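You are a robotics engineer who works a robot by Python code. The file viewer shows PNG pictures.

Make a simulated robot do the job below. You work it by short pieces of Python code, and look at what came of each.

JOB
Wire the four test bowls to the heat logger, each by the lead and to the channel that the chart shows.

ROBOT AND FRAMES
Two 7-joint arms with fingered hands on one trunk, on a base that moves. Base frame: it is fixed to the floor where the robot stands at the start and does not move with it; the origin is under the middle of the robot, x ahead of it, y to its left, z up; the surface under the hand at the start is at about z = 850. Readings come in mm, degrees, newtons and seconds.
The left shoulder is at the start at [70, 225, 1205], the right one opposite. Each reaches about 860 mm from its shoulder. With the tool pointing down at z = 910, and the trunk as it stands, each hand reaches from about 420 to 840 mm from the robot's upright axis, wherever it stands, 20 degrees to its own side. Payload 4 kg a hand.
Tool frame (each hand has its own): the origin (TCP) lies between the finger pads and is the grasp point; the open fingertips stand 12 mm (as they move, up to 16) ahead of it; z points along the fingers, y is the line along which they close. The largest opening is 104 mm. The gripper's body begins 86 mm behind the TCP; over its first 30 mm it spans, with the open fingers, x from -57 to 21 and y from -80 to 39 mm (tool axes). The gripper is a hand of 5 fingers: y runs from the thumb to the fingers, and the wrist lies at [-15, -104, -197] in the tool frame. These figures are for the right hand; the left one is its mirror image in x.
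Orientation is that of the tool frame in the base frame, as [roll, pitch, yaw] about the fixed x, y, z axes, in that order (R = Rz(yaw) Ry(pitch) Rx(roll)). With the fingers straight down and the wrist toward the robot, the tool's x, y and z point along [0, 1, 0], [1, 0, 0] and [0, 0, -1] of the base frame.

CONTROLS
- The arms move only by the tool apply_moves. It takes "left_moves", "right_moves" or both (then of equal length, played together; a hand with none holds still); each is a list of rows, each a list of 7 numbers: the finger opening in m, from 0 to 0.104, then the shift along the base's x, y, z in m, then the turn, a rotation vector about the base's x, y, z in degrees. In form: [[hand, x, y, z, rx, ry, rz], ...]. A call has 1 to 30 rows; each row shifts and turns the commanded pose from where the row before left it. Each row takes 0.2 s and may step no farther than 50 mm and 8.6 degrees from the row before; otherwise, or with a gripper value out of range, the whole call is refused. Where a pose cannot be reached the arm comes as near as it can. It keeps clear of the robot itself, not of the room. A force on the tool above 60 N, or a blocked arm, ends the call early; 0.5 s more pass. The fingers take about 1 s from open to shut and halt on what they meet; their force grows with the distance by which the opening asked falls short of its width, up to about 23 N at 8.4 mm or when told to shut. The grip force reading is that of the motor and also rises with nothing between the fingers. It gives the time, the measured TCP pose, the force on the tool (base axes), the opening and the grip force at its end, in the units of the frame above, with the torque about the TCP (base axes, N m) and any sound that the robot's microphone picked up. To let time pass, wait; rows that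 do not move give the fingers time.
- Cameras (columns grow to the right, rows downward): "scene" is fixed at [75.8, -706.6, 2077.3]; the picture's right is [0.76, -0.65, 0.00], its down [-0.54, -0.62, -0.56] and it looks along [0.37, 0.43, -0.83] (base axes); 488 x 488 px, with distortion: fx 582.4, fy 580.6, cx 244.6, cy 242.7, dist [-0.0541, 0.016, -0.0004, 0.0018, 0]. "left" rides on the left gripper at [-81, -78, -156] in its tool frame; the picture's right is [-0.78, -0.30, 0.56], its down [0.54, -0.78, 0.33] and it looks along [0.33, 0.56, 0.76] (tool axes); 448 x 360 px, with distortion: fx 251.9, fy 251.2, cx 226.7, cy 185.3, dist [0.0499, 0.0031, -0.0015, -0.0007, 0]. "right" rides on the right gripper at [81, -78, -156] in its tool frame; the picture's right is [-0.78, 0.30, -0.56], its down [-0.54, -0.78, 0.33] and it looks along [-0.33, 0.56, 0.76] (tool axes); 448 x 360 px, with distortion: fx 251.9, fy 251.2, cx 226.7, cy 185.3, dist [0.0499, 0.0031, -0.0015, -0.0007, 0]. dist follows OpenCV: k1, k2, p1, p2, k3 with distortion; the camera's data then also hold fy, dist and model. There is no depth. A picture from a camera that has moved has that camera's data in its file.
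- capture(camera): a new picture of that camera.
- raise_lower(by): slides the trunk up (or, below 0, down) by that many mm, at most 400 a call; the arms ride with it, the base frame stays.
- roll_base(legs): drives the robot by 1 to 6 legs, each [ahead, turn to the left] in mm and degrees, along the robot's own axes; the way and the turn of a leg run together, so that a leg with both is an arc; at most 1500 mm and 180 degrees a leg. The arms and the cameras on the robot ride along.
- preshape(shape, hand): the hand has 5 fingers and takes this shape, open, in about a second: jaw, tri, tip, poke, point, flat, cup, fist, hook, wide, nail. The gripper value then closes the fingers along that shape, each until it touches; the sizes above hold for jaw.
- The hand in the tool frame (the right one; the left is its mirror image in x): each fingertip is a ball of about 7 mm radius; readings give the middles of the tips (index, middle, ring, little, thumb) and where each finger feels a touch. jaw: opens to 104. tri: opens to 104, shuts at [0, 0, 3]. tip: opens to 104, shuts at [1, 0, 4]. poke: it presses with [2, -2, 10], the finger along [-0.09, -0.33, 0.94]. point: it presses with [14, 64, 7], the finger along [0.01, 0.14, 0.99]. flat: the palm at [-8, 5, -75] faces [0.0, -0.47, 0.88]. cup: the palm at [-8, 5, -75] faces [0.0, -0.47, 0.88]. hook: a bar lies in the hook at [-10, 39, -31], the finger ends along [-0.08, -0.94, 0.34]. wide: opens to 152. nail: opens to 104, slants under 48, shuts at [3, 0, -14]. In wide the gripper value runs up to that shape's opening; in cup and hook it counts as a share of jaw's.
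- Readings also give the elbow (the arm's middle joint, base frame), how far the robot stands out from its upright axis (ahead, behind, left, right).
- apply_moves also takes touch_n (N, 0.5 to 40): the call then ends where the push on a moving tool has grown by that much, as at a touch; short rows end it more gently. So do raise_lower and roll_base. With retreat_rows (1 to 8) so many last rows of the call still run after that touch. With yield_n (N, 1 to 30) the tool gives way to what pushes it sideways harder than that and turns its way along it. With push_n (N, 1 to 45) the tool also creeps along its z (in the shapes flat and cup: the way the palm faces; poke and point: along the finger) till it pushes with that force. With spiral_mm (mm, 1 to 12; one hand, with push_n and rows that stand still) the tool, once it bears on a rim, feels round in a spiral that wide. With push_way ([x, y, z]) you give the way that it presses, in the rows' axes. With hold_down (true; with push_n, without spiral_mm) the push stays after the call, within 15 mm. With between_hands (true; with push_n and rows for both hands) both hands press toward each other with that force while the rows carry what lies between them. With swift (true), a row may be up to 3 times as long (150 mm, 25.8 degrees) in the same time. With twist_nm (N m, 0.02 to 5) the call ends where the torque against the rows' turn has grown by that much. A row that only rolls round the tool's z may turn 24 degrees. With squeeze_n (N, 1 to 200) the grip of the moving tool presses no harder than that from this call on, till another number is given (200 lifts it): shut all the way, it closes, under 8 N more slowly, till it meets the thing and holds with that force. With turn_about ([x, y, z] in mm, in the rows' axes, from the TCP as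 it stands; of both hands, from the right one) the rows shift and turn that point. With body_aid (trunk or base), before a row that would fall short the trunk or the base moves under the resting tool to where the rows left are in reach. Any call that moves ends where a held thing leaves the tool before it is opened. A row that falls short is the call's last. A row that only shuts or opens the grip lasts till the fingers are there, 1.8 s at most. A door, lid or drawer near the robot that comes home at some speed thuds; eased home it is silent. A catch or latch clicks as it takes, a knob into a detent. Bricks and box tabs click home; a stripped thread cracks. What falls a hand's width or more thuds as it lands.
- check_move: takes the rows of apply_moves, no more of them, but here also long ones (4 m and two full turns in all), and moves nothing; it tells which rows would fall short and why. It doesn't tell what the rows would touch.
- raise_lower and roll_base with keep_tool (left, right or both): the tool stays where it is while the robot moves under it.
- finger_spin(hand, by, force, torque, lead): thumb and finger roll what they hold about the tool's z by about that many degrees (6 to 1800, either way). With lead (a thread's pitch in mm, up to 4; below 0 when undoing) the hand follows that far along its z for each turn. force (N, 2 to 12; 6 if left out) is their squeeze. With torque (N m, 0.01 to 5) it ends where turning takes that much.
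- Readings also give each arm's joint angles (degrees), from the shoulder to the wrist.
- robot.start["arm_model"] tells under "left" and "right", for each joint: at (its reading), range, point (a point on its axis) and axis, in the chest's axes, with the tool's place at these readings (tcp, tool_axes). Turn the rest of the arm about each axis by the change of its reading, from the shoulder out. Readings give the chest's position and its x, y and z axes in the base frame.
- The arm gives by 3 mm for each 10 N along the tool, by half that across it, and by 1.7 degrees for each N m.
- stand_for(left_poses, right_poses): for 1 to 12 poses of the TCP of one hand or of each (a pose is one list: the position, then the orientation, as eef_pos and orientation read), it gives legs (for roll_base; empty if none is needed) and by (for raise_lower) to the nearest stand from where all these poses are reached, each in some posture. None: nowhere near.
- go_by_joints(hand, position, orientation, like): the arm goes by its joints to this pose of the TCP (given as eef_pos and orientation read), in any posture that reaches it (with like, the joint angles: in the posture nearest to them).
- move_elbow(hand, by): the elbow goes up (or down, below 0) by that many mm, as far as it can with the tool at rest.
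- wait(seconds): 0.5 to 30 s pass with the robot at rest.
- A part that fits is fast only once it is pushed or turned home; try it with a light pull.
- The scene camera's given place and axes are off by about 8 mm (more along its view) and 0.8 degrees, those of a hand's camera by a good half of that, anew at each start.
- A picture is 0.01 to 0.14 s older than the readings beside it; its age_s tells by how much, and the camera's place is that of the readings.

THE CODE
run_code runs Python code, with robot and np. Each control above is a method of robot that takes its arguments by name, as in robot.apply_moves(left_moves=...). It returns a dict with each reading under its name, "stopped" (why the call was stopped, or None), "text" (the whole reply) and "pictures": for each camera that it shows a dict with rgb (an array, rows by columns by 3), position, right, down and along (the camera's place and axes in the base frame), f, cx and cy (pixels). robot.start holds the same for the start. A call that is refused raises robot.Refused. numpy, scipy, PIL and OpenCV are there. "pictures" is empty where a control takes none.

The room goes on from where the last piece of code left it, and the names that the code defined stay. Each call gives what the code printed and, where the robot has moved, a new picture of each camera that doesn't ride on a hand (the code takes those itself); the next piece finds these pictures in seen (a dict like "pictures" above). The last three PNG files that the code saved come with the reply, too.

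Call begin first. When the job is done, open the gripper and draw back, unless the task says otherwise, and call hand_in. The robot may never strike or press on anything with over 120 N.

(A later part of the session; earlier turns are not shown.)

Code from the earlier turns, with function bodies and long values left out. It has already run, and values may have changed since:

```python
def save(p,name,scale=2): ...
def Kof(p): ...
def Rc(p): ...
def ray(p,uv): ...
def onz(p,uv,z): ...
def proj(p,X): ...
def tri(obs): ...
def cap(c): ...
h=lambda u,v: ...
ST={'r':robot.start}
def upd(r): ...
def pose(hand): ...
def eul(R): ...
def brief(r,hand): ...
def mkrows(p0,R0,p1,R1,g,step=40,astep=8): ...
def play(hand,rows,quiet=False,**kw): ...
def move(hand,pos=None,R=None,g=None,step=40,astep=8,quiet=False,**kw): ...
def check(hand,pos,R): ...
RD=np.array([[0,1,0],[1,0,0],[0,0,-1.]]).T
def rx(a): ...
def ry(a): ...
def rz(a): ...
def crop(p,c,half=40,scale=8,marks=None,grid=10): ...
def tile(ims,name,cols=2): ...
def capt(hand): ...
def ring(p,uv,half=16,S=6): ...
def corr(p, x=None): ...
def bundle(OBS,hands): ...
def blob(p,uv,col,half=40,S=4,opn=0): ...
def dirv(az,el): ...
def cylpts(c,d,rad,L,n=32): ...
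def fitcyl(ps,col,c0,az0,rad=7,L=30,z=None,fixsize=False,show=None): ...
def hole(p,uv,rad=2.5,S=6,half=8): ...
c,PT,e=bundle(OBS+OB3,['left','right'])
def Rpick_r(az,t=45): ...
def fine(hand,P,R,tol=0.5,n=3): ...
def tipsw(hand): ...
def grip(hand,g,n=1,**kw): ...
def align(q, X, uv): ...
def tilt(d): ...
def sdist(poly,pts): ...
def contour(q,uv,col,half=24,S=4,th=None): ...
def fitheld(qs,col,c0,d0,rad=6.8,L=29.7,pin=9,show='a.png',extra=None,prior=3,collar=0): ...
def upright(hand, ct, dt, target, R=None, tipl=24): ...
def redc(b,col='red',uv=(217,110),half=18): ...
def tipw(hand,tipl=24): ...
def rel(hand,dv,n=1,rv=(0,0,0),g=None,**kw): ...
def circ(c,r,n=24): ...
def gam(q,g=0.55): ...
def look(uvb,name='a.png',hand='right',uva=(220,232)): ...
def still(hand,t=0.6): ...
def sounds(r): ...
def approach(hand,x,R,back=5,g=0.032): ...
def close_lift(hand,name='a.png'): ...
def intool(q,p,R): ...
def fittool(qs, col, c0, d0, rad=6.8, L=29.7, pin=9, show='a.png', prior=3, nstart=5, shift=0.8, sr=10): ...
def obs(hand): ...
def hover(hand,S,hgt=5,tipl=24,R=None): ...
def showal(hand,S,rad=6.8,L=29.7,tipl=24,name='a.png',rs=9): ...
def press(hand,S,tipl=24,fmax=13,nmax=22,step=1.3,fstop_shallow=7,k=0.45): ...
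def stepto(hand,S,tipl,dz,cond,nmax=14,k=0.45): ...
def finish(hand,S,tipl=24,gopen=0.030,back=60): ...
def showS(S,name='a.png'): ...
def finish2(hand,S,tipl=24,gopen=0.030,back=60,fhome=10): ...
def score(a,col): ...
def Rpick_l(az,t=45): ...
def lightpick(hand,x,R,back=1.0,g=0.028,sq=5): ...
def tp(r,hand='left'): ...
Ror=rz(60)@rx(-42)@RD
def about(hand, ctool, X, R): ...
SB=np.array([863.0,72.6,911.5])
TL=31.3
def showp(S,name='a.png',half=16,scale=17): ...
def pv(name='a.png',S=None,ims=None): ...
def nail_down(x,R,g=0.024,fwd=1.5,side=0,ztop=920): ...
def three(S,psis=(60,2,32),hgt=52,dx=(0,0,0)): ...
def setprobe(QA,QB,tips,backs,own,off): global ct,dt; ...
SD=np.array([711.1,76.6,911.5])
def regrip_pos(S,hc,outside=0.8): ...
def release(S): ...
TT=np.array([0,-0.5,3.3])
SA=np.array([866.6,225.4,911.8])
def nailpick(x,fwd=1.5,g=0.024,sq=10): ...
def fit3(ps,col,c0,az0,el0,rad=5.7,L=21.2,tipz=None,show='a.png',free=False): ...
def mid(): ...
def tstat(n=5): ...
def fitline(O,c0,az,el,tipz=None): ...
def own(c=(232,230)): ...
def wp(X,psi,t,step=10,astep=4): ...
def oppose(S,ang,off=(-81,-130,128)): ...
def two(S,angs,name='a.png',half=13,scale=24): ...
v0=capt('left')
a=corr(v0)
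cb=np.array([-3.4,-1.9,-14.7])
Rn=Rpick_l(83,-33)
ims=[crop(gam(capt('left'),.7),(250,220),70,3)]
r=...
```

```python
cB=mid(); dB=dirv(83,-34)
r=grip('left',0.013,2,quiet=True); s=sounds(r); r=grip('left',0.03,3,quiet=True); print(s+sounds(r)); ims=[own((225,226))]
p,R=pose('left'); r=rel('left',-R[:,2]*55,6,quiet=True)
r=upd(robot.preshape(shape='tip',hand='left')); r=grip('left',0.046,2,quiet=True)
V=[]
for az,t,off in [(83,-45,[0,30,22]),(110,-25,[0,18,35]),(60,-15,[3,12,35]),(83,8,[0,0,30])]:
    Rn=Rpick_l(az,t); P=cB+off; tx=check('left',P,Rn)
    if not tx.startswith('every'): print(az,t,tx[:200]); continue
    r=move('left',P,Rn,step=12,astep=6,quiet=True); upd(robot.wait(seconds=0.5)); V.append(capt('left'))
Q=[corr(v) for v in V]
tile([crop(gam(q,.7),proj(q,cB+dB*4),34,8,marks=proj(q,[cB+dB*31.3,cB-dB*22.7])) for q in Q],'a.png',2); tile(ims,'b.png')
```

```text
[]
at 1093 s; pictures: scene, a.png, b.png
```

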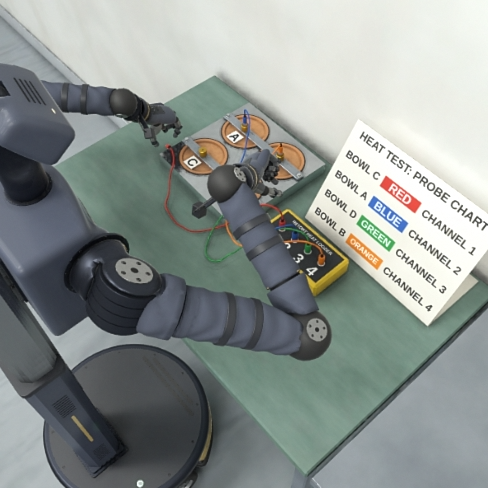

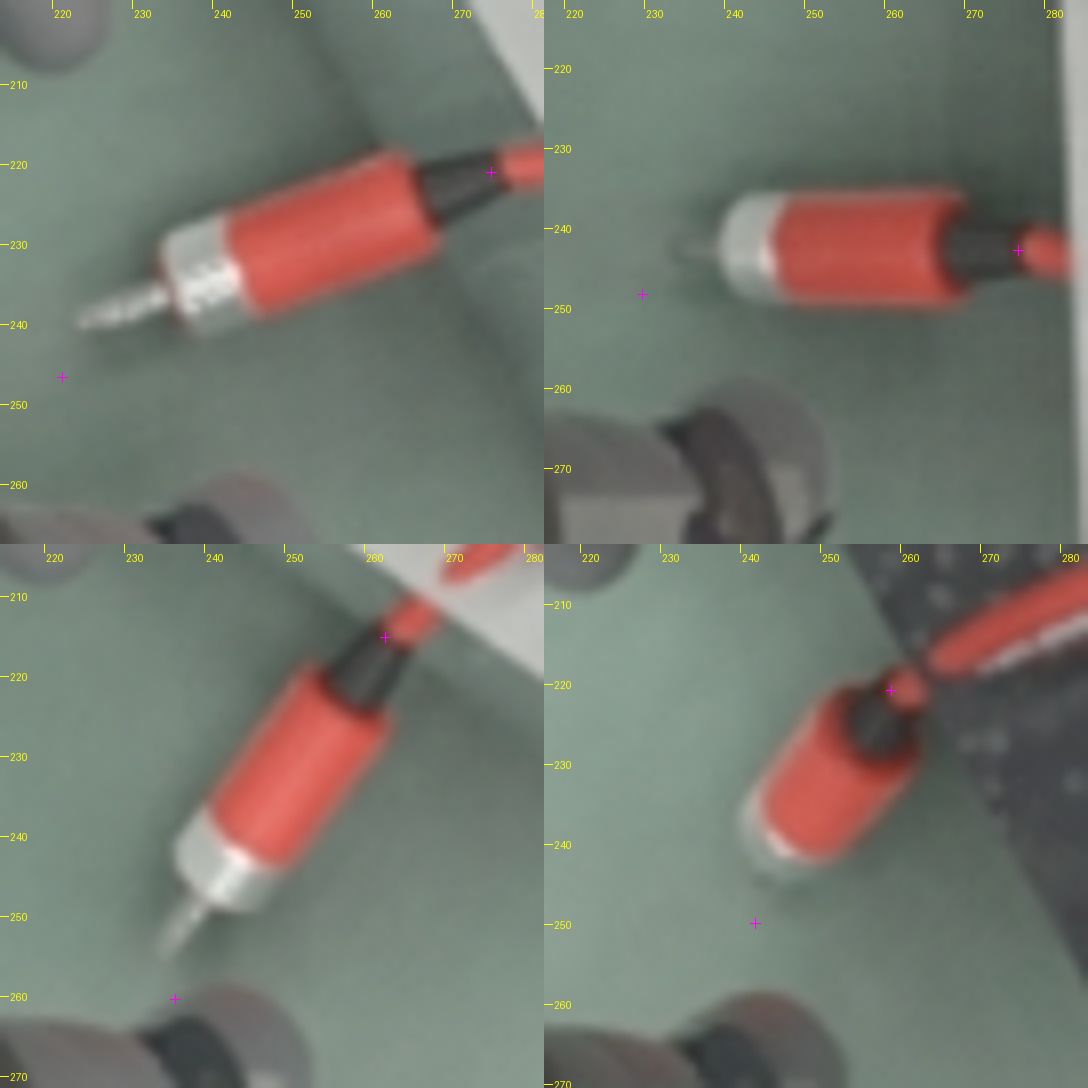

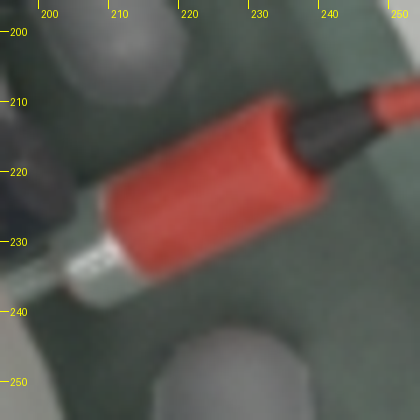

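```python
O=[(Q[0],31.3,(223.2,239.8)),(Q[0],-10.6,(266.2,224.1)),(Q[0],-20,(276.2,220.8)),
   (Q[1],31.3,(233.5,242.8)),(Q[1],-10.6,(267.6,242.6)),(Q[1],-20,(278,242.8)),
   (Q[2],31.3,(234.6,254.9)),(Q[2],-10.6,(258.2,221.6)),(Q[2],-20,(264.1,214.5)),
   (Q[3],-10.6,(256,226.2)),(Q[3],-20,(260,221.2))]
fitline(O,cB,80,-33)
x=fitline(O,cB,80,-33,tipz=850.8)
cB=x[:3]; dB=dirv(x[3],x[4]); nB=dirv(x[3],x[4]+90); Rg=Rpick_l(x[3],45+x[4]); print(eul(Rg))
print(check('left',cB-Rg@TT,Rg)[:300])
r=move('left',cB-Rg@TT-Rg[:,2]*28,Rg,g=0.026,step=12,astep=6,quiet=True)
tgt=cB-0.7*dB-0.3*nB
r=rel('left',tgt-Rg[:,2]*9-mid(),4,touch_n=3,quiet=True); upd(robot.wait(seconds=0.5))
r=rel('left',tgt-mid(),5,touch_n=2.5,quiet=True); tp(r); still('left',0.5); e=mid()-cB; print('along',e@dB,'n',e@nB,'y',e@Rg[:,1])
q=corr(capt('left')); tile([crop(gam(q,.7),(232,230),35,8,marks=proj(q,[cB,cB-10.6*dB,cB+10.6*dB,*tipsw('left')[[0,4]]]))],'a.png')
```

```text
[670.5, 339.7, 871.3, 76.4, -32.7] tip [676.7 365.3 854.4] [0.1, 0.3, -0.1, 0.5, 0.1, 0.1, -0.5, 0.2, 0.9, 0.6, -0.1, 0.5, -0.1, -0.9, -0.3, 0.7, -0.4, 0.0, -0.4, -0.6, -0.4, -0.6]
[670.8, 339.6, 870.4, 76.0, -33.7] tip [677.1 364.9 853. ] [0.1, 0.4, -0.5, 0.6, -0.4, 0.3, 0.1, 0.3, 0.9, 0.6, -0.3, 0.4, 0.3, -1.1, -0.4, 0.8, -0.6, 0.2, -0.1, -0.8, -0.2, -0.6, 1.5]
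[180.  -11.3  76. ]
every row is in reach
left fingertips at the last pose, as now bent (base frame): [[700.0, 333.0, 871.0], [667.0, 340.0, 922.0], [667.0, 355.0, 933.0], [669.0, 365.0, 943.0], [641.0, 348.0, 872.0]]
[0.0, 19.4, 3.7] [-0.4, -21.4, 2.9] None
t=1098.4 stop=None left pos=[670.8, 337.7, 873.8] ori=[179.7, -11.3, 75.8] F=[0.0, -0.2, -0.9] M=[-0.01, 0.03, -0.03] w=26.8 gf=0.0
along -1.2678876883887802 n -0.6604968081274414 y -0.5512378153940811
at 1098 s; pictures: scene, a.png
```

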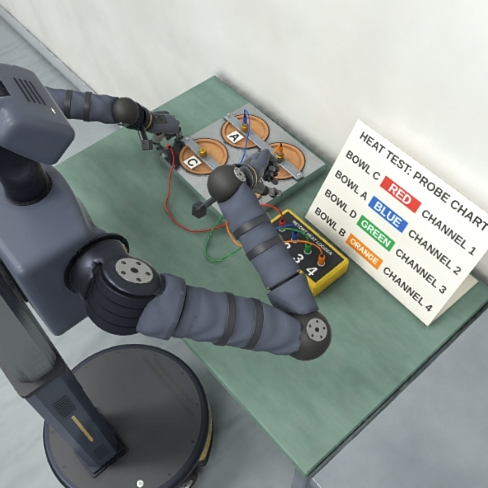

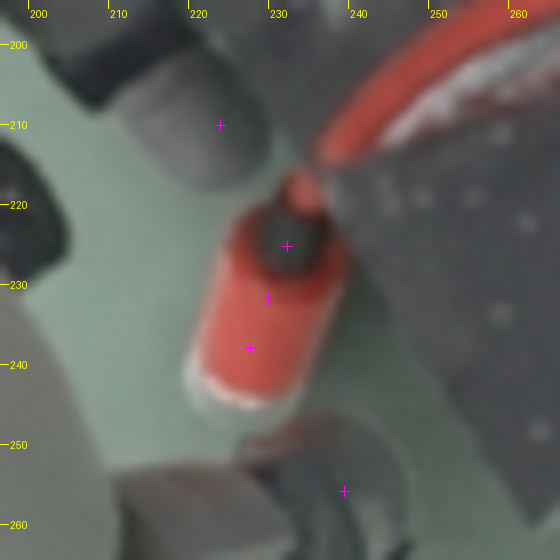

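```python
r=grip('left',0.0,3,squeeze_n=5); tstat(3); ims=[own()]
r=rel('left',[0.5,2.5,8],3); tstat(2); ims.append(own())
r=grip('left',0.0,3,squeeze_n=12); tstat(2); ims.append(own())
upd(robot.wait(seconds=3)); tstat(2); ims.append(own())
tile(ims,'a.png',2)
SC=np.array(PT['C'],float); print(SC)
for ang in (0,20,40):
    P,Rn=oppose(SC,ang); print(ang,P,check('right',P,Rn)[:400].replace('\n',' | '))
```

```text
t=1100.1 stop=None left pos=[671.1, 337.6, 873.7] ori=[179.7, -11.3, 75.8] F=[0.9, -0.5, 0.5] M=[-0.03, 0.03, -0.01] w=8.1 gf=5.4
tips [[-0.8000000000000002, 9.2, 3.6], [0.3, -14.300000000000002, 2.4]] touch-tip: n [-0.6 -0.3] d [0.4 0.2] y [-5.2  5.9] gf 4.5 w 8.1
t=1102.5 stop=None left pos=[671.4, 340.6, 880.1] ori=[179.7, -11.3, 75.8] F=[-0.1, 1.0, 0.8] M=[-0.01, 0.03, 0.04] w=8.1 gf=5.0
tips [[-0.8, 9.2, 3.6], [0.3, -14.3, 2.4]] touch-tip: n [-0.2 -1. ] d [0.1 0.2] y [-5.6  6.4] gf 5.5 w 8.1
t=1104.4 stop=None left pos=[672.9, 340.4, 881.3] ori=[179.6, -11.3, 75.9] F=[0.4, -0.2, 1.1] M=[-0.04, 0.03, 0.03] w=7.4 gf=12.0
tips [[-0.8, 9.2, 3.6], [0.7, -11.8, 2.1]] touch-tip: n [-0.  -0.6] d [0.1 0.8] y [-4.   4.4] gf 11.9 w 7.5
tips [[-0.8, 9.2, 3.6], [0.7, -11.8, 2.1]] touch-tip: n [-0.6 -1.6] d [ 0.1 -0.1] y [-3.8  4.8] gf 11.9 w 7.5
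[714.6 229.3 912.3]
0 [ 633.6   99.3 1040.3] every row is in reach | right fingertips at the last pose, as now bent (base frame): [[644.0, 113.0, 1037.0], [609.0, 108.0, 1081.0], [614.0, 102.0, 1098.0], [617.0, 100.0, 1111.0], [626.0, 83.0, 1038.0]]
20 [ 682.9   79.4 1040.3] every row is in reach | right fingertips at the last pose, as now bent (base frame): [[688.0, 96.0, 1037.0], [657.0, 80.0, 1081.0], [663.0, 76.0, 1098.0], [667.0, 74.0, 1111.0], [681.0, 62.0, 1038.0]]
40 [ 736.1   77.6 1040.3] every row is in reach | right fingertips at the last pose, as now bent (base frame): [[735.0, 95.0, 1037.0], [712.0, 70.0, 1081.0], [719.0, 68.0, 1098.0], [723.0, 67.0, 1111.0], [741.0, 60.0, 1038.0]]
at 1109 s; pictures: scene, a.png
```

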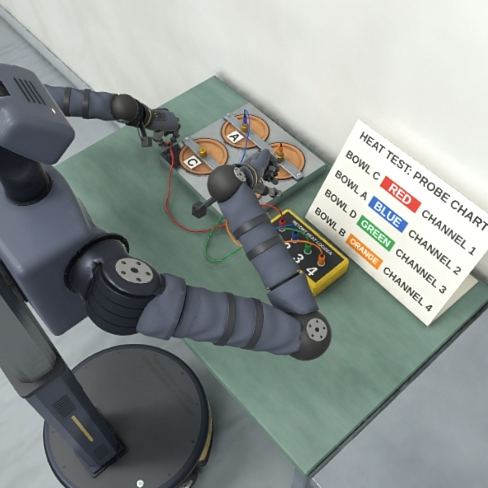

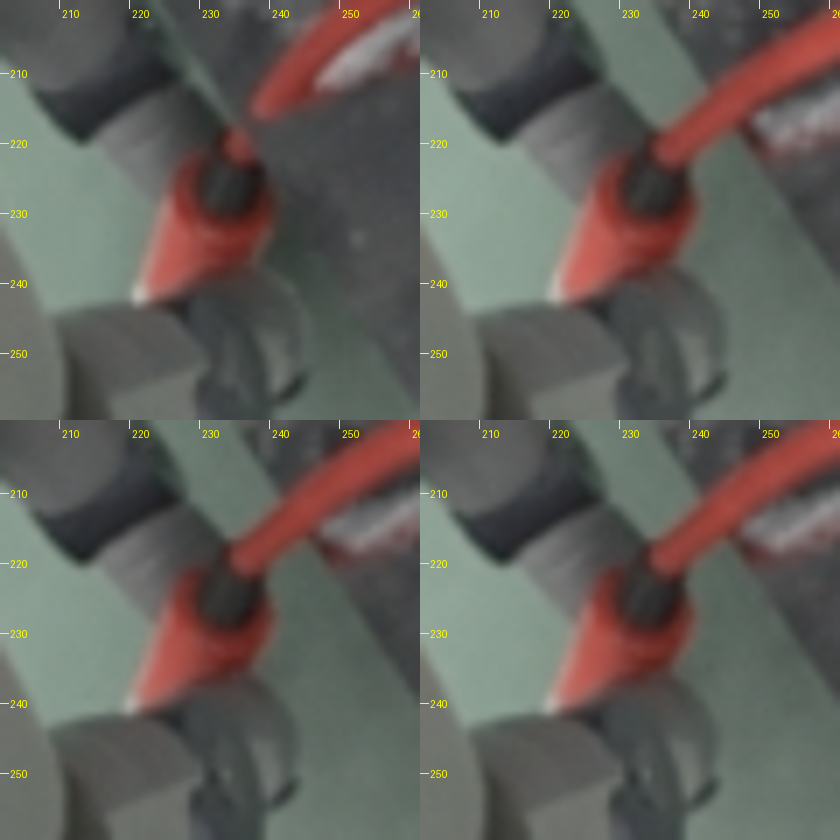

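```python
P,Rn=oppose(SC,0); r=move('right',[640,20,1085],Rn,step=25,astep=5,quiet=True); r=move('right',P,Rn,step=20,astep=5)
c0=np.array([0.7,-1.2,3.6])
ims=[]
for X,psi,t in [([675,335,930],-8,0),([700,290,962],25,-25),([*SC[:2],SC[2]+48],58,-45)]:
    r=wp(X,psi,t); ims.append(crop(gam(capt('left'),.7),(236,226),40,6))
    if r is None or r['stopped'] or r['left_gripper_width']<1.5: break
b=corr(capt('right')); ims.append(crop(gam(b,.8),proj(b,SC+[0,0,35]),40,6))
tile(ims,'a.png',2); save(gam(b,.8),'b.png',2)
```

```text
t=1112.6 stop=None right pos=[634.0, 99.3, 1038.5] ori=[179.7, 41.9, 149.7] F=[-0.1, 1.2, -0.1] M=[0.02, -0.01, 0.03] w=19.2 gf=0.1
t=1114.1 stop=None left pos=[675.7, 334.6, 933.3] ori=[-179.8, -0.1, 82.1] F=[0.6, 0.0, 0.8] M=[-0.01, 0.01, 0.02] w=6.7 gf=12.3
[-0.8, 9.2, 3.6] [-0.2, -11.6, 2.8] [[-0.9, 4.1, 3.7], None, None, None, [-0.4, -7.2, 3.5]]
t=1116.8 stop=None left pos=[700.3, 291.6, 964.8] ori=[179.7, 25.1, 114.9] F=[-0.7, -0.1, -0.2] M=[0.0, -0.01, 0.01] w=6.7 gf=12.4
[-0.8, 9.2, 3.6] [-0.2, -11.6, 2.8] [[-0.7, 4.6, 4.2], None, None, None, [-0.4, -7.1, 3.5]]
t=1119.3 stop=None left pos=[714.7, 231.5, 964.6] ori=[-180.0, 44.8, 148.1] F=[0.3, -0.2, 0.1] M=[-0.01, -0.04, 0.04] w=6.7 gf=12.2
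[-0.8, 9.2, 3.6] [-0.2, -11.6, 2.8] [[-0.7, 4.0, 4.2], None, None, None, [-1.4, -7.2, 2.2]]
at 1119 s; pictures: scene, a.png, b.png
```

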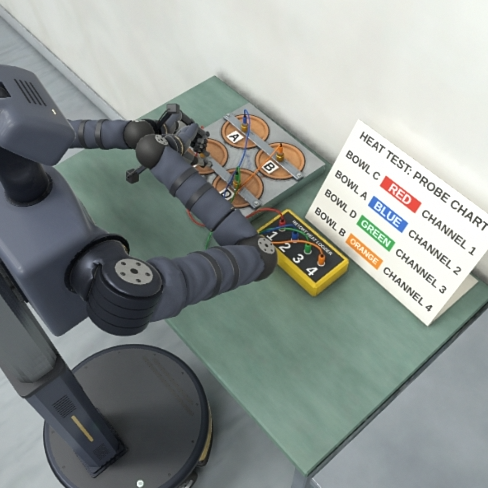

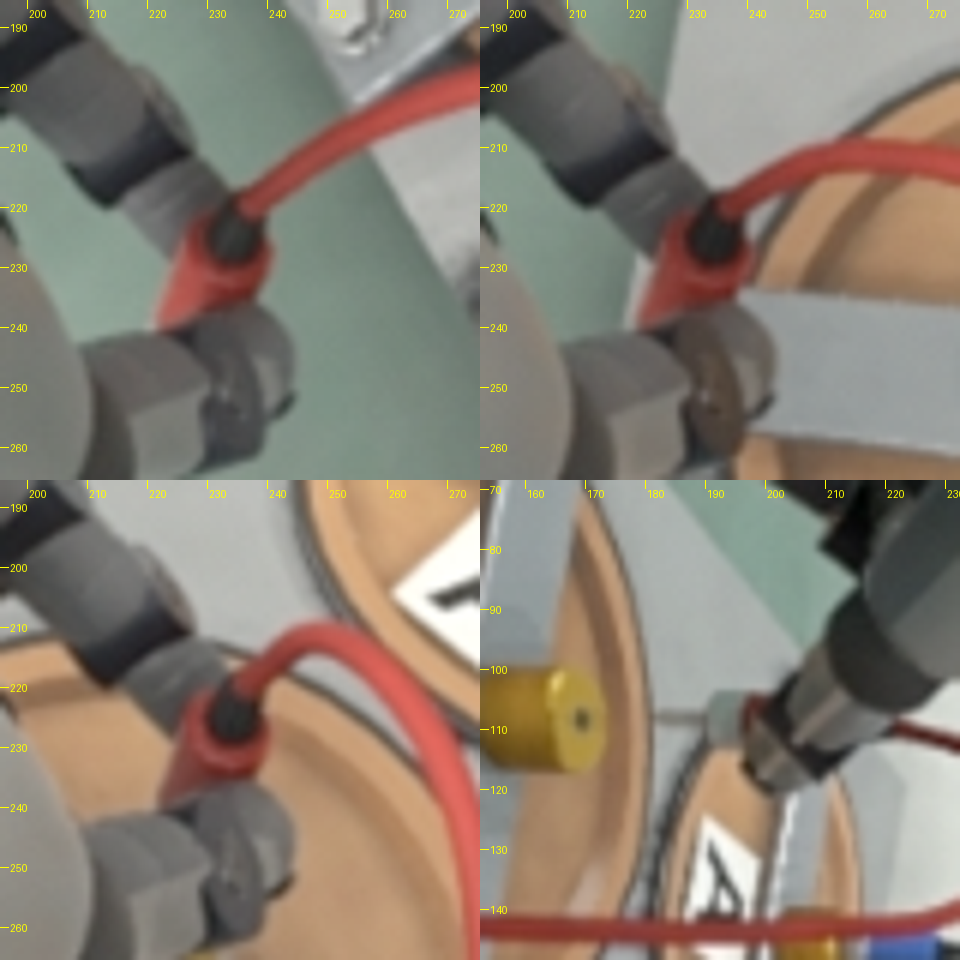

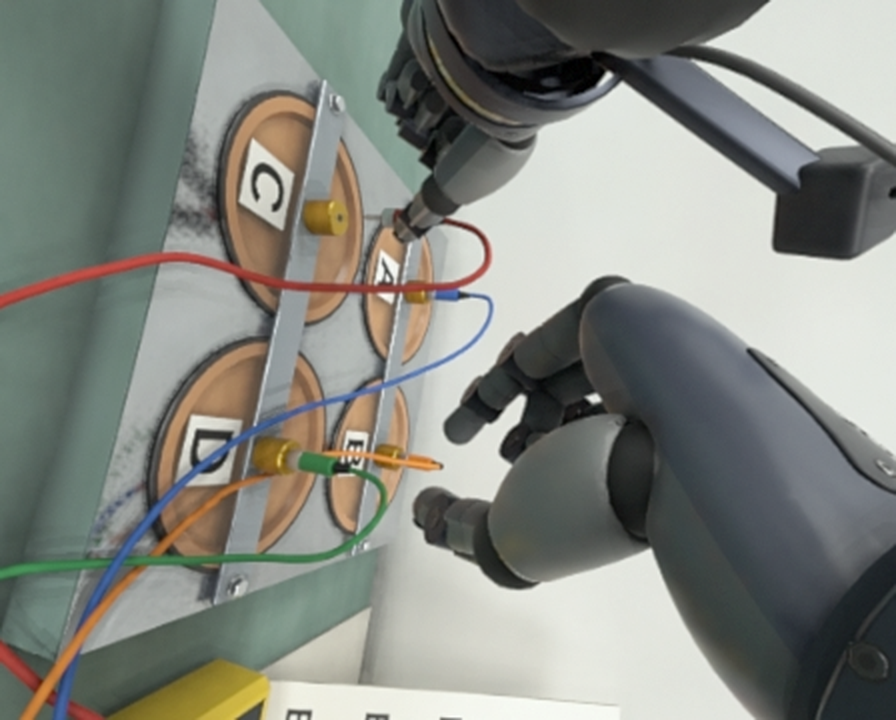

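```python
r=rel('left',[0,0,-11],4,touch_n=2.5); upd(robot.wait(seconds=0.5))
W=[corr(capt('right'))]; A0=corr(capt('left'))
P,Rn=oppose(SC,40); r=move('right',P,Rn,step=15,astep=5); upd(robot.wait(seconds=0.6)); W.append(corr(capt('right')))
tile([crop(gam(q,.8),proj(q,SC+[0,0,28]),30,11,grid=5) for q in W],'a.png',2); print(ST['r']['left_fingertips'])
```

```text
t=1120.4 stop=None left pos=[714.0, 232.1, 953.6] ori=[-180.0, 44.7, 148.0] F=[0.1, 0.3, 0.2] M=[-0.02, -0.02, -0.01] w=6.7 gf=12.5
t=1123.0 stop=None right pos=[735.5, 77.2, 1039.6] ori=[-179.9, 41.9, -170.0] F=[0.3, 0.5, 0.5] M=[0.03, -0.04, 0.02] w=19.2 gf=0.1
[[-0.8, 9.2, 3.6], [8.4, -1.6, -59.2], [25.1, -3.9, -65.7], [36.4, -5.7, -69.6], [-0.2, -11.6, 2.8]]
at 1124 s; pictures: scene, a.png
```

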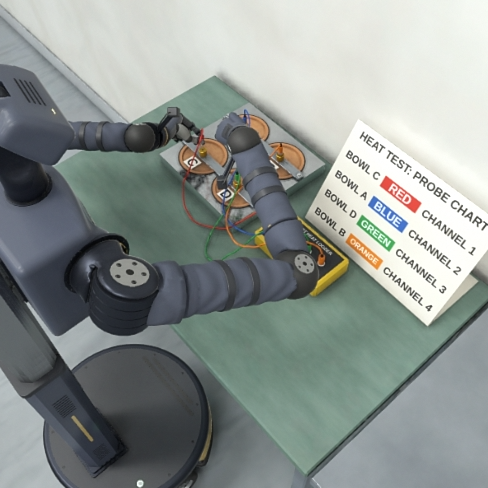

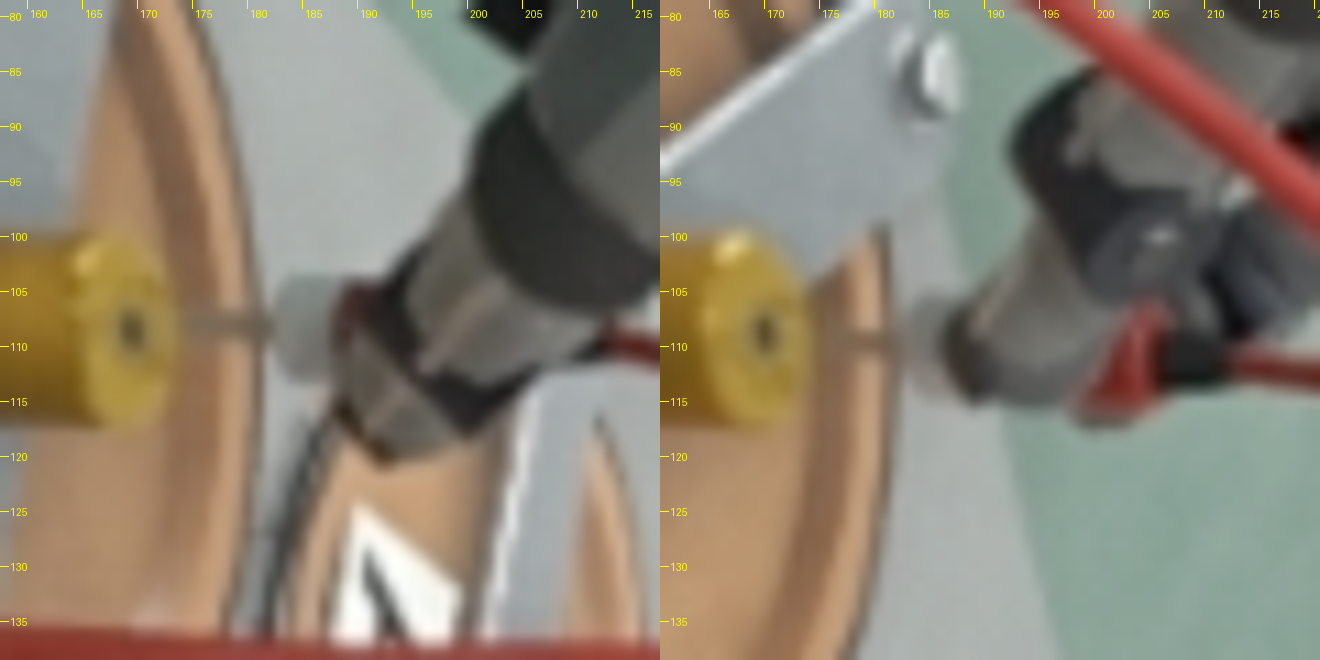

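```python
holes=[hole(W[0],(169.5,108.6)),hole(W[1],(170,108.7))]; print(holes,[proj(q,SC) for q in W])
off=[proj(q,SC)-h for q,h in zip(W,holes)]
tT=tri([(q,np.array(uv)+o) for q,uv,o in zip(W,[(174.1,107.9),(174.9,109.3)],off)]); print('tip-S',tT[0]-SC,tT[1])
cT=tri([(q,np.array(uv)+o) for q,uv,o in zip(W,[(182.5,108.2),(182.8,109.8)],off)]); print('collar-S',cT[0]-SC,cT[1])
bT=tri([(q,np.array(uv)+o) for q,uv,o in zip(W,[(213,109.5),(212.2,111.7)],off)]); print('relief-S',bT[0]-SC,bT[1])
print('tips',tipsw('left')[[0,4]]-SC)
p,R=pose('left'); d=tT[0]-bT[0]; d/=np.linalg.norm(d); print('tilt',np.degrees(np.arccos(-d[2])))
dt=R.T@d; ct=R.T@(tT[0]-p)-dt*TL; print(ct,dt)
hover('left',SC,4.5,tipl=TL)
W=two(SC,(40,0))
```

```text
[array([169.4, 108.6]), array([169.9, 108.8])] [array([168.5, 108.5]), array([172. , 108.7])]
tip-S [1.4 1.6 5.8] [array([ 0.1, -0. ]), array([-0.1, -0. ])]
collar-S [ 1.9  1.6 17.4] [array([-0.,  0.]), array([0., 0.])]
relief-S [ 3.5  1.1 58.1] [array([-0.2,  0. ]), array([0.2, 0. ])]
tips [[ 6.3 10.7 39.7]
 [-5.5 -6.4 39.8]]
tilt 2.3977032014954625
[-0.3 -0.7  6.8] [ 0.7 -0.   0.7]
tip-S [ 0.6 -1.5  5.5] tilt [ 0.2 -0.5] ori [179.5  47.4 147.6]
hole [169.9 108.8] off [-2.1  0.1]
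hole [169.1 110.1] off [ 0.1 -1. ]
model tip-S [ 0.8 -1.4  5.6]
at 1130 s; pictures: scene, a.png
```

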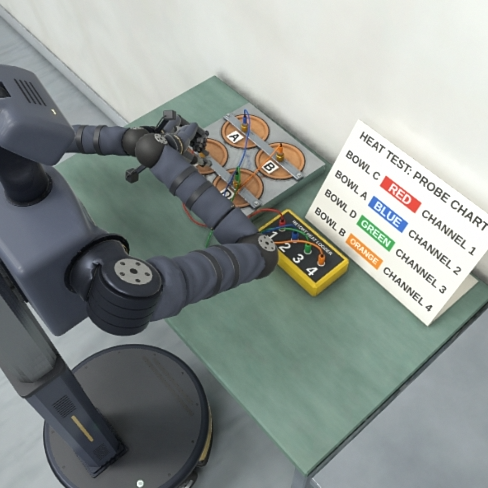

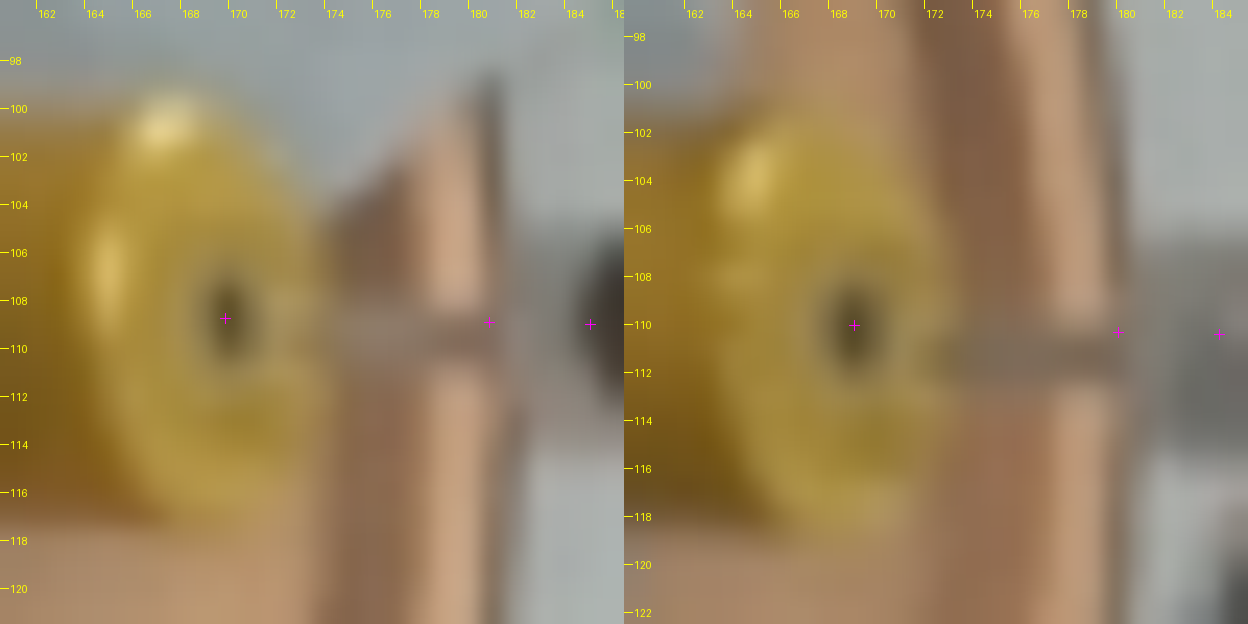

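```python
for i in range(3):
    e=SC+[0.25,-0.15,3.0]-tipw('left',TL)
    if np.linalg.norm(e[:2])<0.4 and abs(e[2])<1.2: break
    r=rel('left',e*(1 if i==0 else 0.7),2,quiet=True); upd(robot.wait(seconds=0.5)); print(tipw('left',TL)-SC)
W=two(SC,(0,))
```

```text
[-1.  -0.2  1.9]
[-0.4  0.8  2.4]
[0.5 0.1 2.2]
hole [169.4 110.1] off [ 0.3 -1. ]
model tip-S [0.5 0.1 2.2]
at 1134 s; pictures: scene, a.png
```

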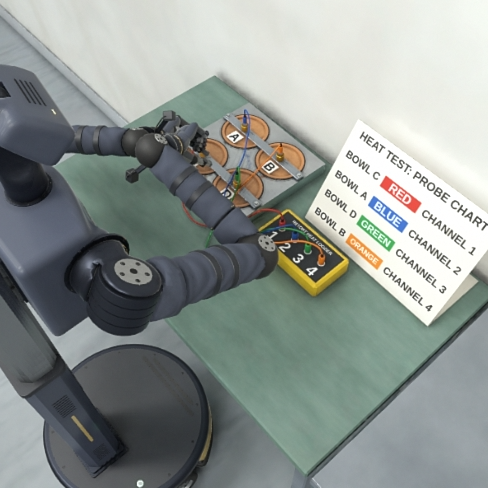

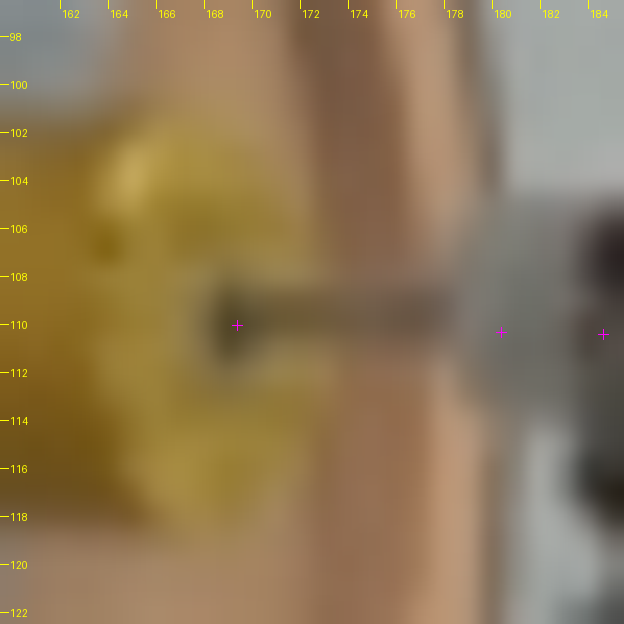

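```python
r=rel('left',[0.1,-0.6,-0.5],1,quiet=True); upd(robot.wait(seconds=0.5)); print(tipw('left',TL)-SC)
sn=press('left',SC,TL,fmax=3.5,nmax=8,step=1.1,fstop_shallow=2.5)
a,b=showp(SC)
```

```text
[0.5 0.1 2.1]
0 tip [-0.1  0.   0.7] F [-1.2  0.1 -0.5] w 6.2 gf 12.2 []
1 tip [-1.2 -0.3  0.4] F [-0.7  0.   0.2] w 6.2 gf 11.4 []
2 tip [-1.  -1.2 -0.5] F [1.2 0.  1.9] w 6.6 gf 11.6 []
3 tip [-1.4 -1.5 -2.7] F [0.1 1.3 0.6] w 6.6 gf 12.4 []
4 tip [-1.5 -1.4 -3.2] F [0.7 0.  1.7] w 6.6 gf 12.1 []
5 tip [-1.6 -1.3 -3.2] F [1.  0.  1.8] w 6.6 gf 11.8 []
6 tip [-0.2 -0.7 -3.8] F [1.  0.1 2.9] w 6.6 gf 12.4 []
7 tip [-0.3 -0.1 -4.8] F [1.  1.  3.9] w 6.9 gf 12.0 []
tip-S [-0.3 -0.1 -4.8]
at 1142 s; pictures: scene, a.png
```

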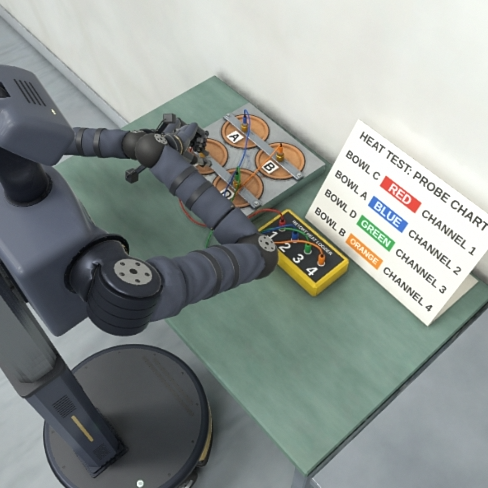

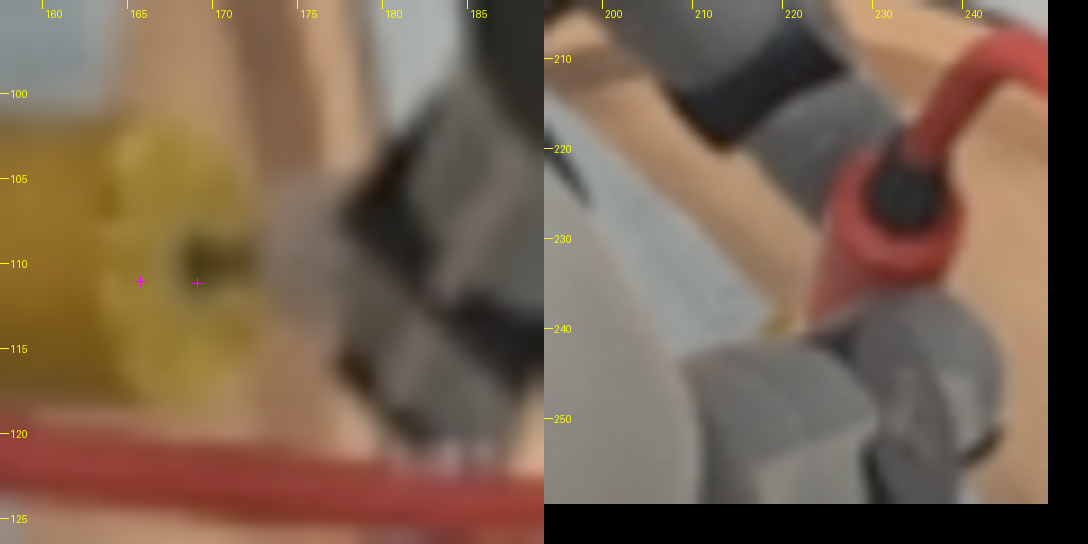

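```python
sn=press('left',SC,TL,fmax=5.5,nmax=5,step=1.2,k=0.3); tp(ST['r'])
if not sn:
    r=grip('left',0.0,2,squeeze_n=15); tp(r)
    sn=press('left',SC,TL,fmax=13,nmax=10,step=1.2,k=0.25); tp(ST['r'])
a,b=showp(SC)
```

```text
0 tip [ 0.2 -0.6 -6.9] F [ 0.1 -0.7  2.9] w 6.9 gf 11.8 []
1 tip [ 0.1 -0.5 -7. ] F [ 0.3 -0.6  4.2] w 6.9 gf 12.7 []
2 tip [ 0.3 -0.4 -7.6] F [0.8 0.6 4.5] w 7.0 gf 12.2 []
3 tip [-0.5 -0.7 -8. ] F [0.2 0.3 6.1] w 7.0 gf 11.4 []
[-0.9, 7.9, 3.6] [0.0, -11.7, 2.0] [[-1.2, 4.3, 4.6], None, None, None, [-0.8, -7.3, 2.8]]
t=1146.5 stop=None left pos=[709.7, 232.2, 939.9] ori=[179.2, 47.5, 147.5] F=[0.7, 0.2, 6.2] M=[0.02, 0.03, -0.02] w=6.8 gf=14.7
[-0.9, 7.9, 3.6] [0.3, -13.4, 3.0] [[-0.9, 4.5, 3.6], None, None, None, [-0.2, -7.6, 3.0]]
0 tip [ 0.3 -0.6 -8.9] F [ 0.3 -0.2  6.3] w 6.7 gf 15.0 []
1 tip [-0.2 -0.6 -8.8] F [1.  0.4 7. ] w 6.7 gf 15.1 []
2 tip [ -0.3  -0.1 -10.9] F [ 0.5 -0.4  8. ] w 6.7 gf 15.2 []
3 tip [ -0.2  -0.  -11.3] F [ 1.  -0.3  8.6] w 6.7 gf 15.5 []
4 tip [  0.4  -0.2 -11.4] F [ 0.2 -0.6 10.6] w 6.8 gf 14.6 []
5 tip [ -0.   -0.9 -13.5] F [ 0.3 -0.6  6.8] w 6.8 gf 15.2 ['heard: snap']
[-1.6, 8.1, 4.8] [-1.0, -13.4, 2.9] [[-0.8, 3.3, 4.3], None, None, None, [-0.8, -8.1, 3.3]]
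tip-S [ -0.   -0.9 -13.5]
at 1152 s; pictures: scene, a.png
```

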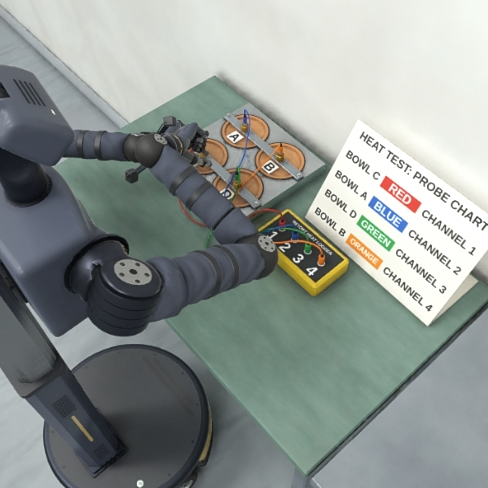

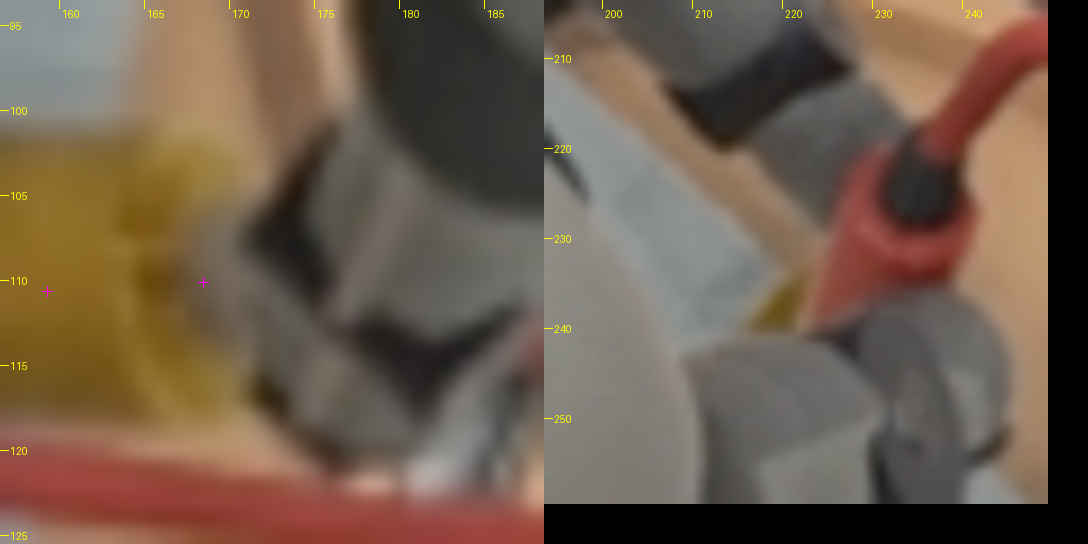

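```python
stepto('left',SC,TL,-1.0,lambda f:f>11,5,k=0.2)
F,ss=stepto('left',SC,TL,1.2,lambda f:f<-2.2,13,k=0.2)
stepto('left',SC,TL,-1.2,lambda f:f>3,8,k=0.2)
r=grip('left',0.016,2,quiet=True); s=sounds(r); r=grip('left',0.03,2,quiet=True); s+=sounds(r)
p,R=pose('left'); r=rel('left',-R[:,2]*20,3,quiet=True); s+=sounds(r)
r=rel('left',-R[:,2]*40+[0,0,15],4); print(s+sounds(r))
b=corr(capt('right')); a=corr(capt('left'))
tile([crop(gam(q,.8),proj(q,SC+[0,0,20]),36,8) for q in (b,a)],'c.png'); save(gam(b,.8),'b.png',2)
```

```text
n 3 tip [  1.6  -1.7 -15.7] F [ 1.5 -0.5 11.2] []
n 8 tip [  1.   -1.1 -13.5] F [-0.1 -0.8 -4.7] []
n 4 tip [ -0.5  -1.4 -15.9] F [0.1 0.8 3.9] []
t=1173.0 stop=None left pos=[672.8, 256.9, 987.8] ori=[179.4, 47.3, 147.7] F=[-0.4, 0.6, 0.0] M=[0.0, 0.03, -0.03] w=31.9 gf=0.0
[]
at 1173 s; pictures: scene, c.png, b.png
```

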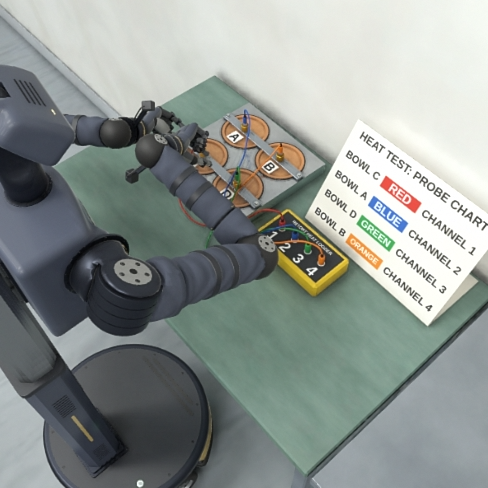

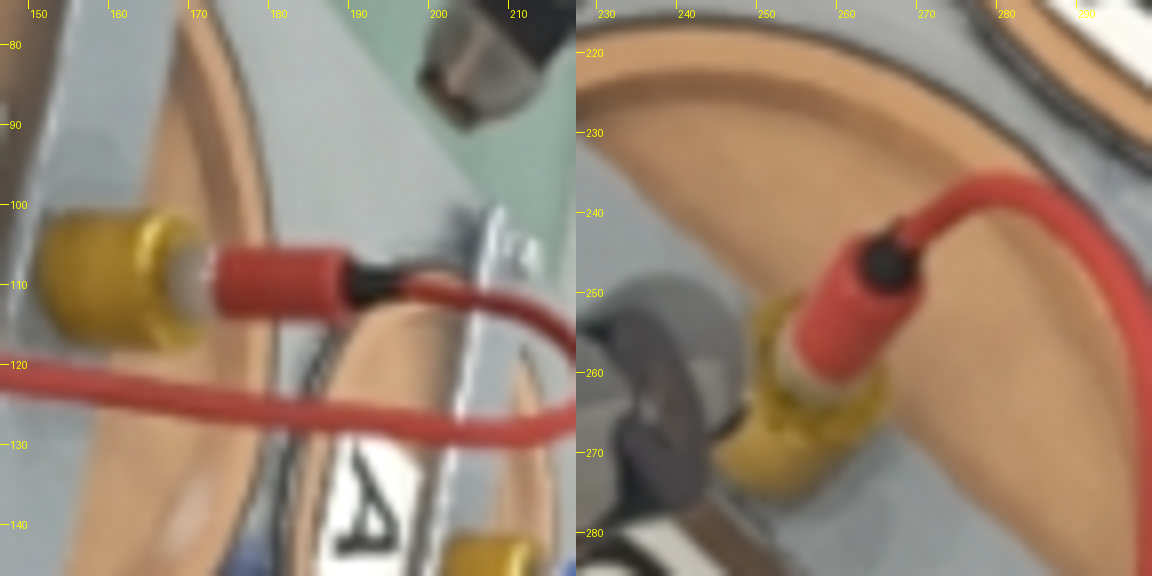

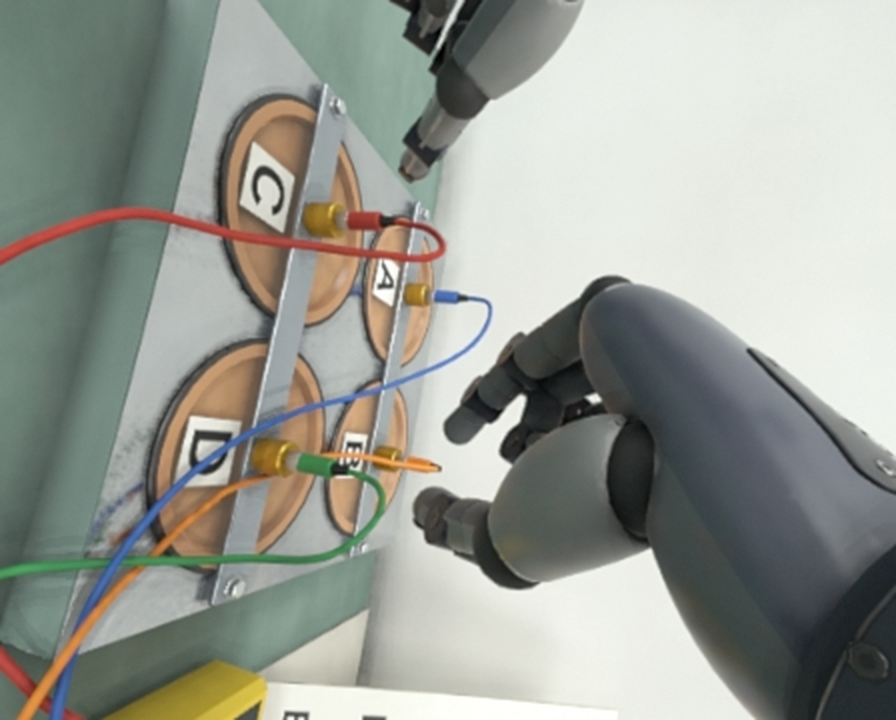

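```python
r=rel('left',[-25,50,50],5,quiet=True)
r=move('left',[600,400,1070],Rpick_l(100,-15),step=20,astep=6)
ims=[]
upd(robot.wait(seconds=0.5)); b=corr(capt('right'))
def mk(q,S): return crop(gam(q,.8),proj(q,S+[0,0,15]),26,6,marks=proj(q,[S,S+[0,0,7.5],S+[0,0,28.7]]))
ims+= [mk(b,SC),mk(b,SD),mk(b,SA)]
P,Rn=np.array([680,-60,1050.]),Ror
r=move('right',[650,20,1075],Rn,step=20,astep=5,quiet=True); r=move('right',P,Rn,step=20,astep=5,quiet=True); upd(robot.wait(seconds=0.5)); b=corr(capt('right'))
ims+= [mk(b,SB),mk(b,SD),mk(b,SA)]; tile(ims,'a.png',3); save(gam(b,.8),'b.png',2)
r=move('right',[640,-280,1060],rz(50)@rx(-35)@RD,step=20,astep=5); upd(robot.wait(seconds=0.5)); b=corr(capt('right')); save(gam(b,.8),'c.png',2)
```

```text
t=1176.9 stop=None left pos=[601.2, 399.0, 1069.7] ori=[179.8, 15.0, 99.9] F=[-0.3, -0.3, -0.3] M=[0.03, 0.0, 0.04] w=31.8 gf=0.0
t=1183.6 stop=None right pos=[638.7, -279.8, 1058.4] ori=[179.5, 34.7, 139.8] F=[-0.3, -0.2, -1.0] M=[0.01, 0.01, 0.02] w=19.2 gf=0.0
at 1184 s; pictures: scene, a.png, b.png, c.png
```

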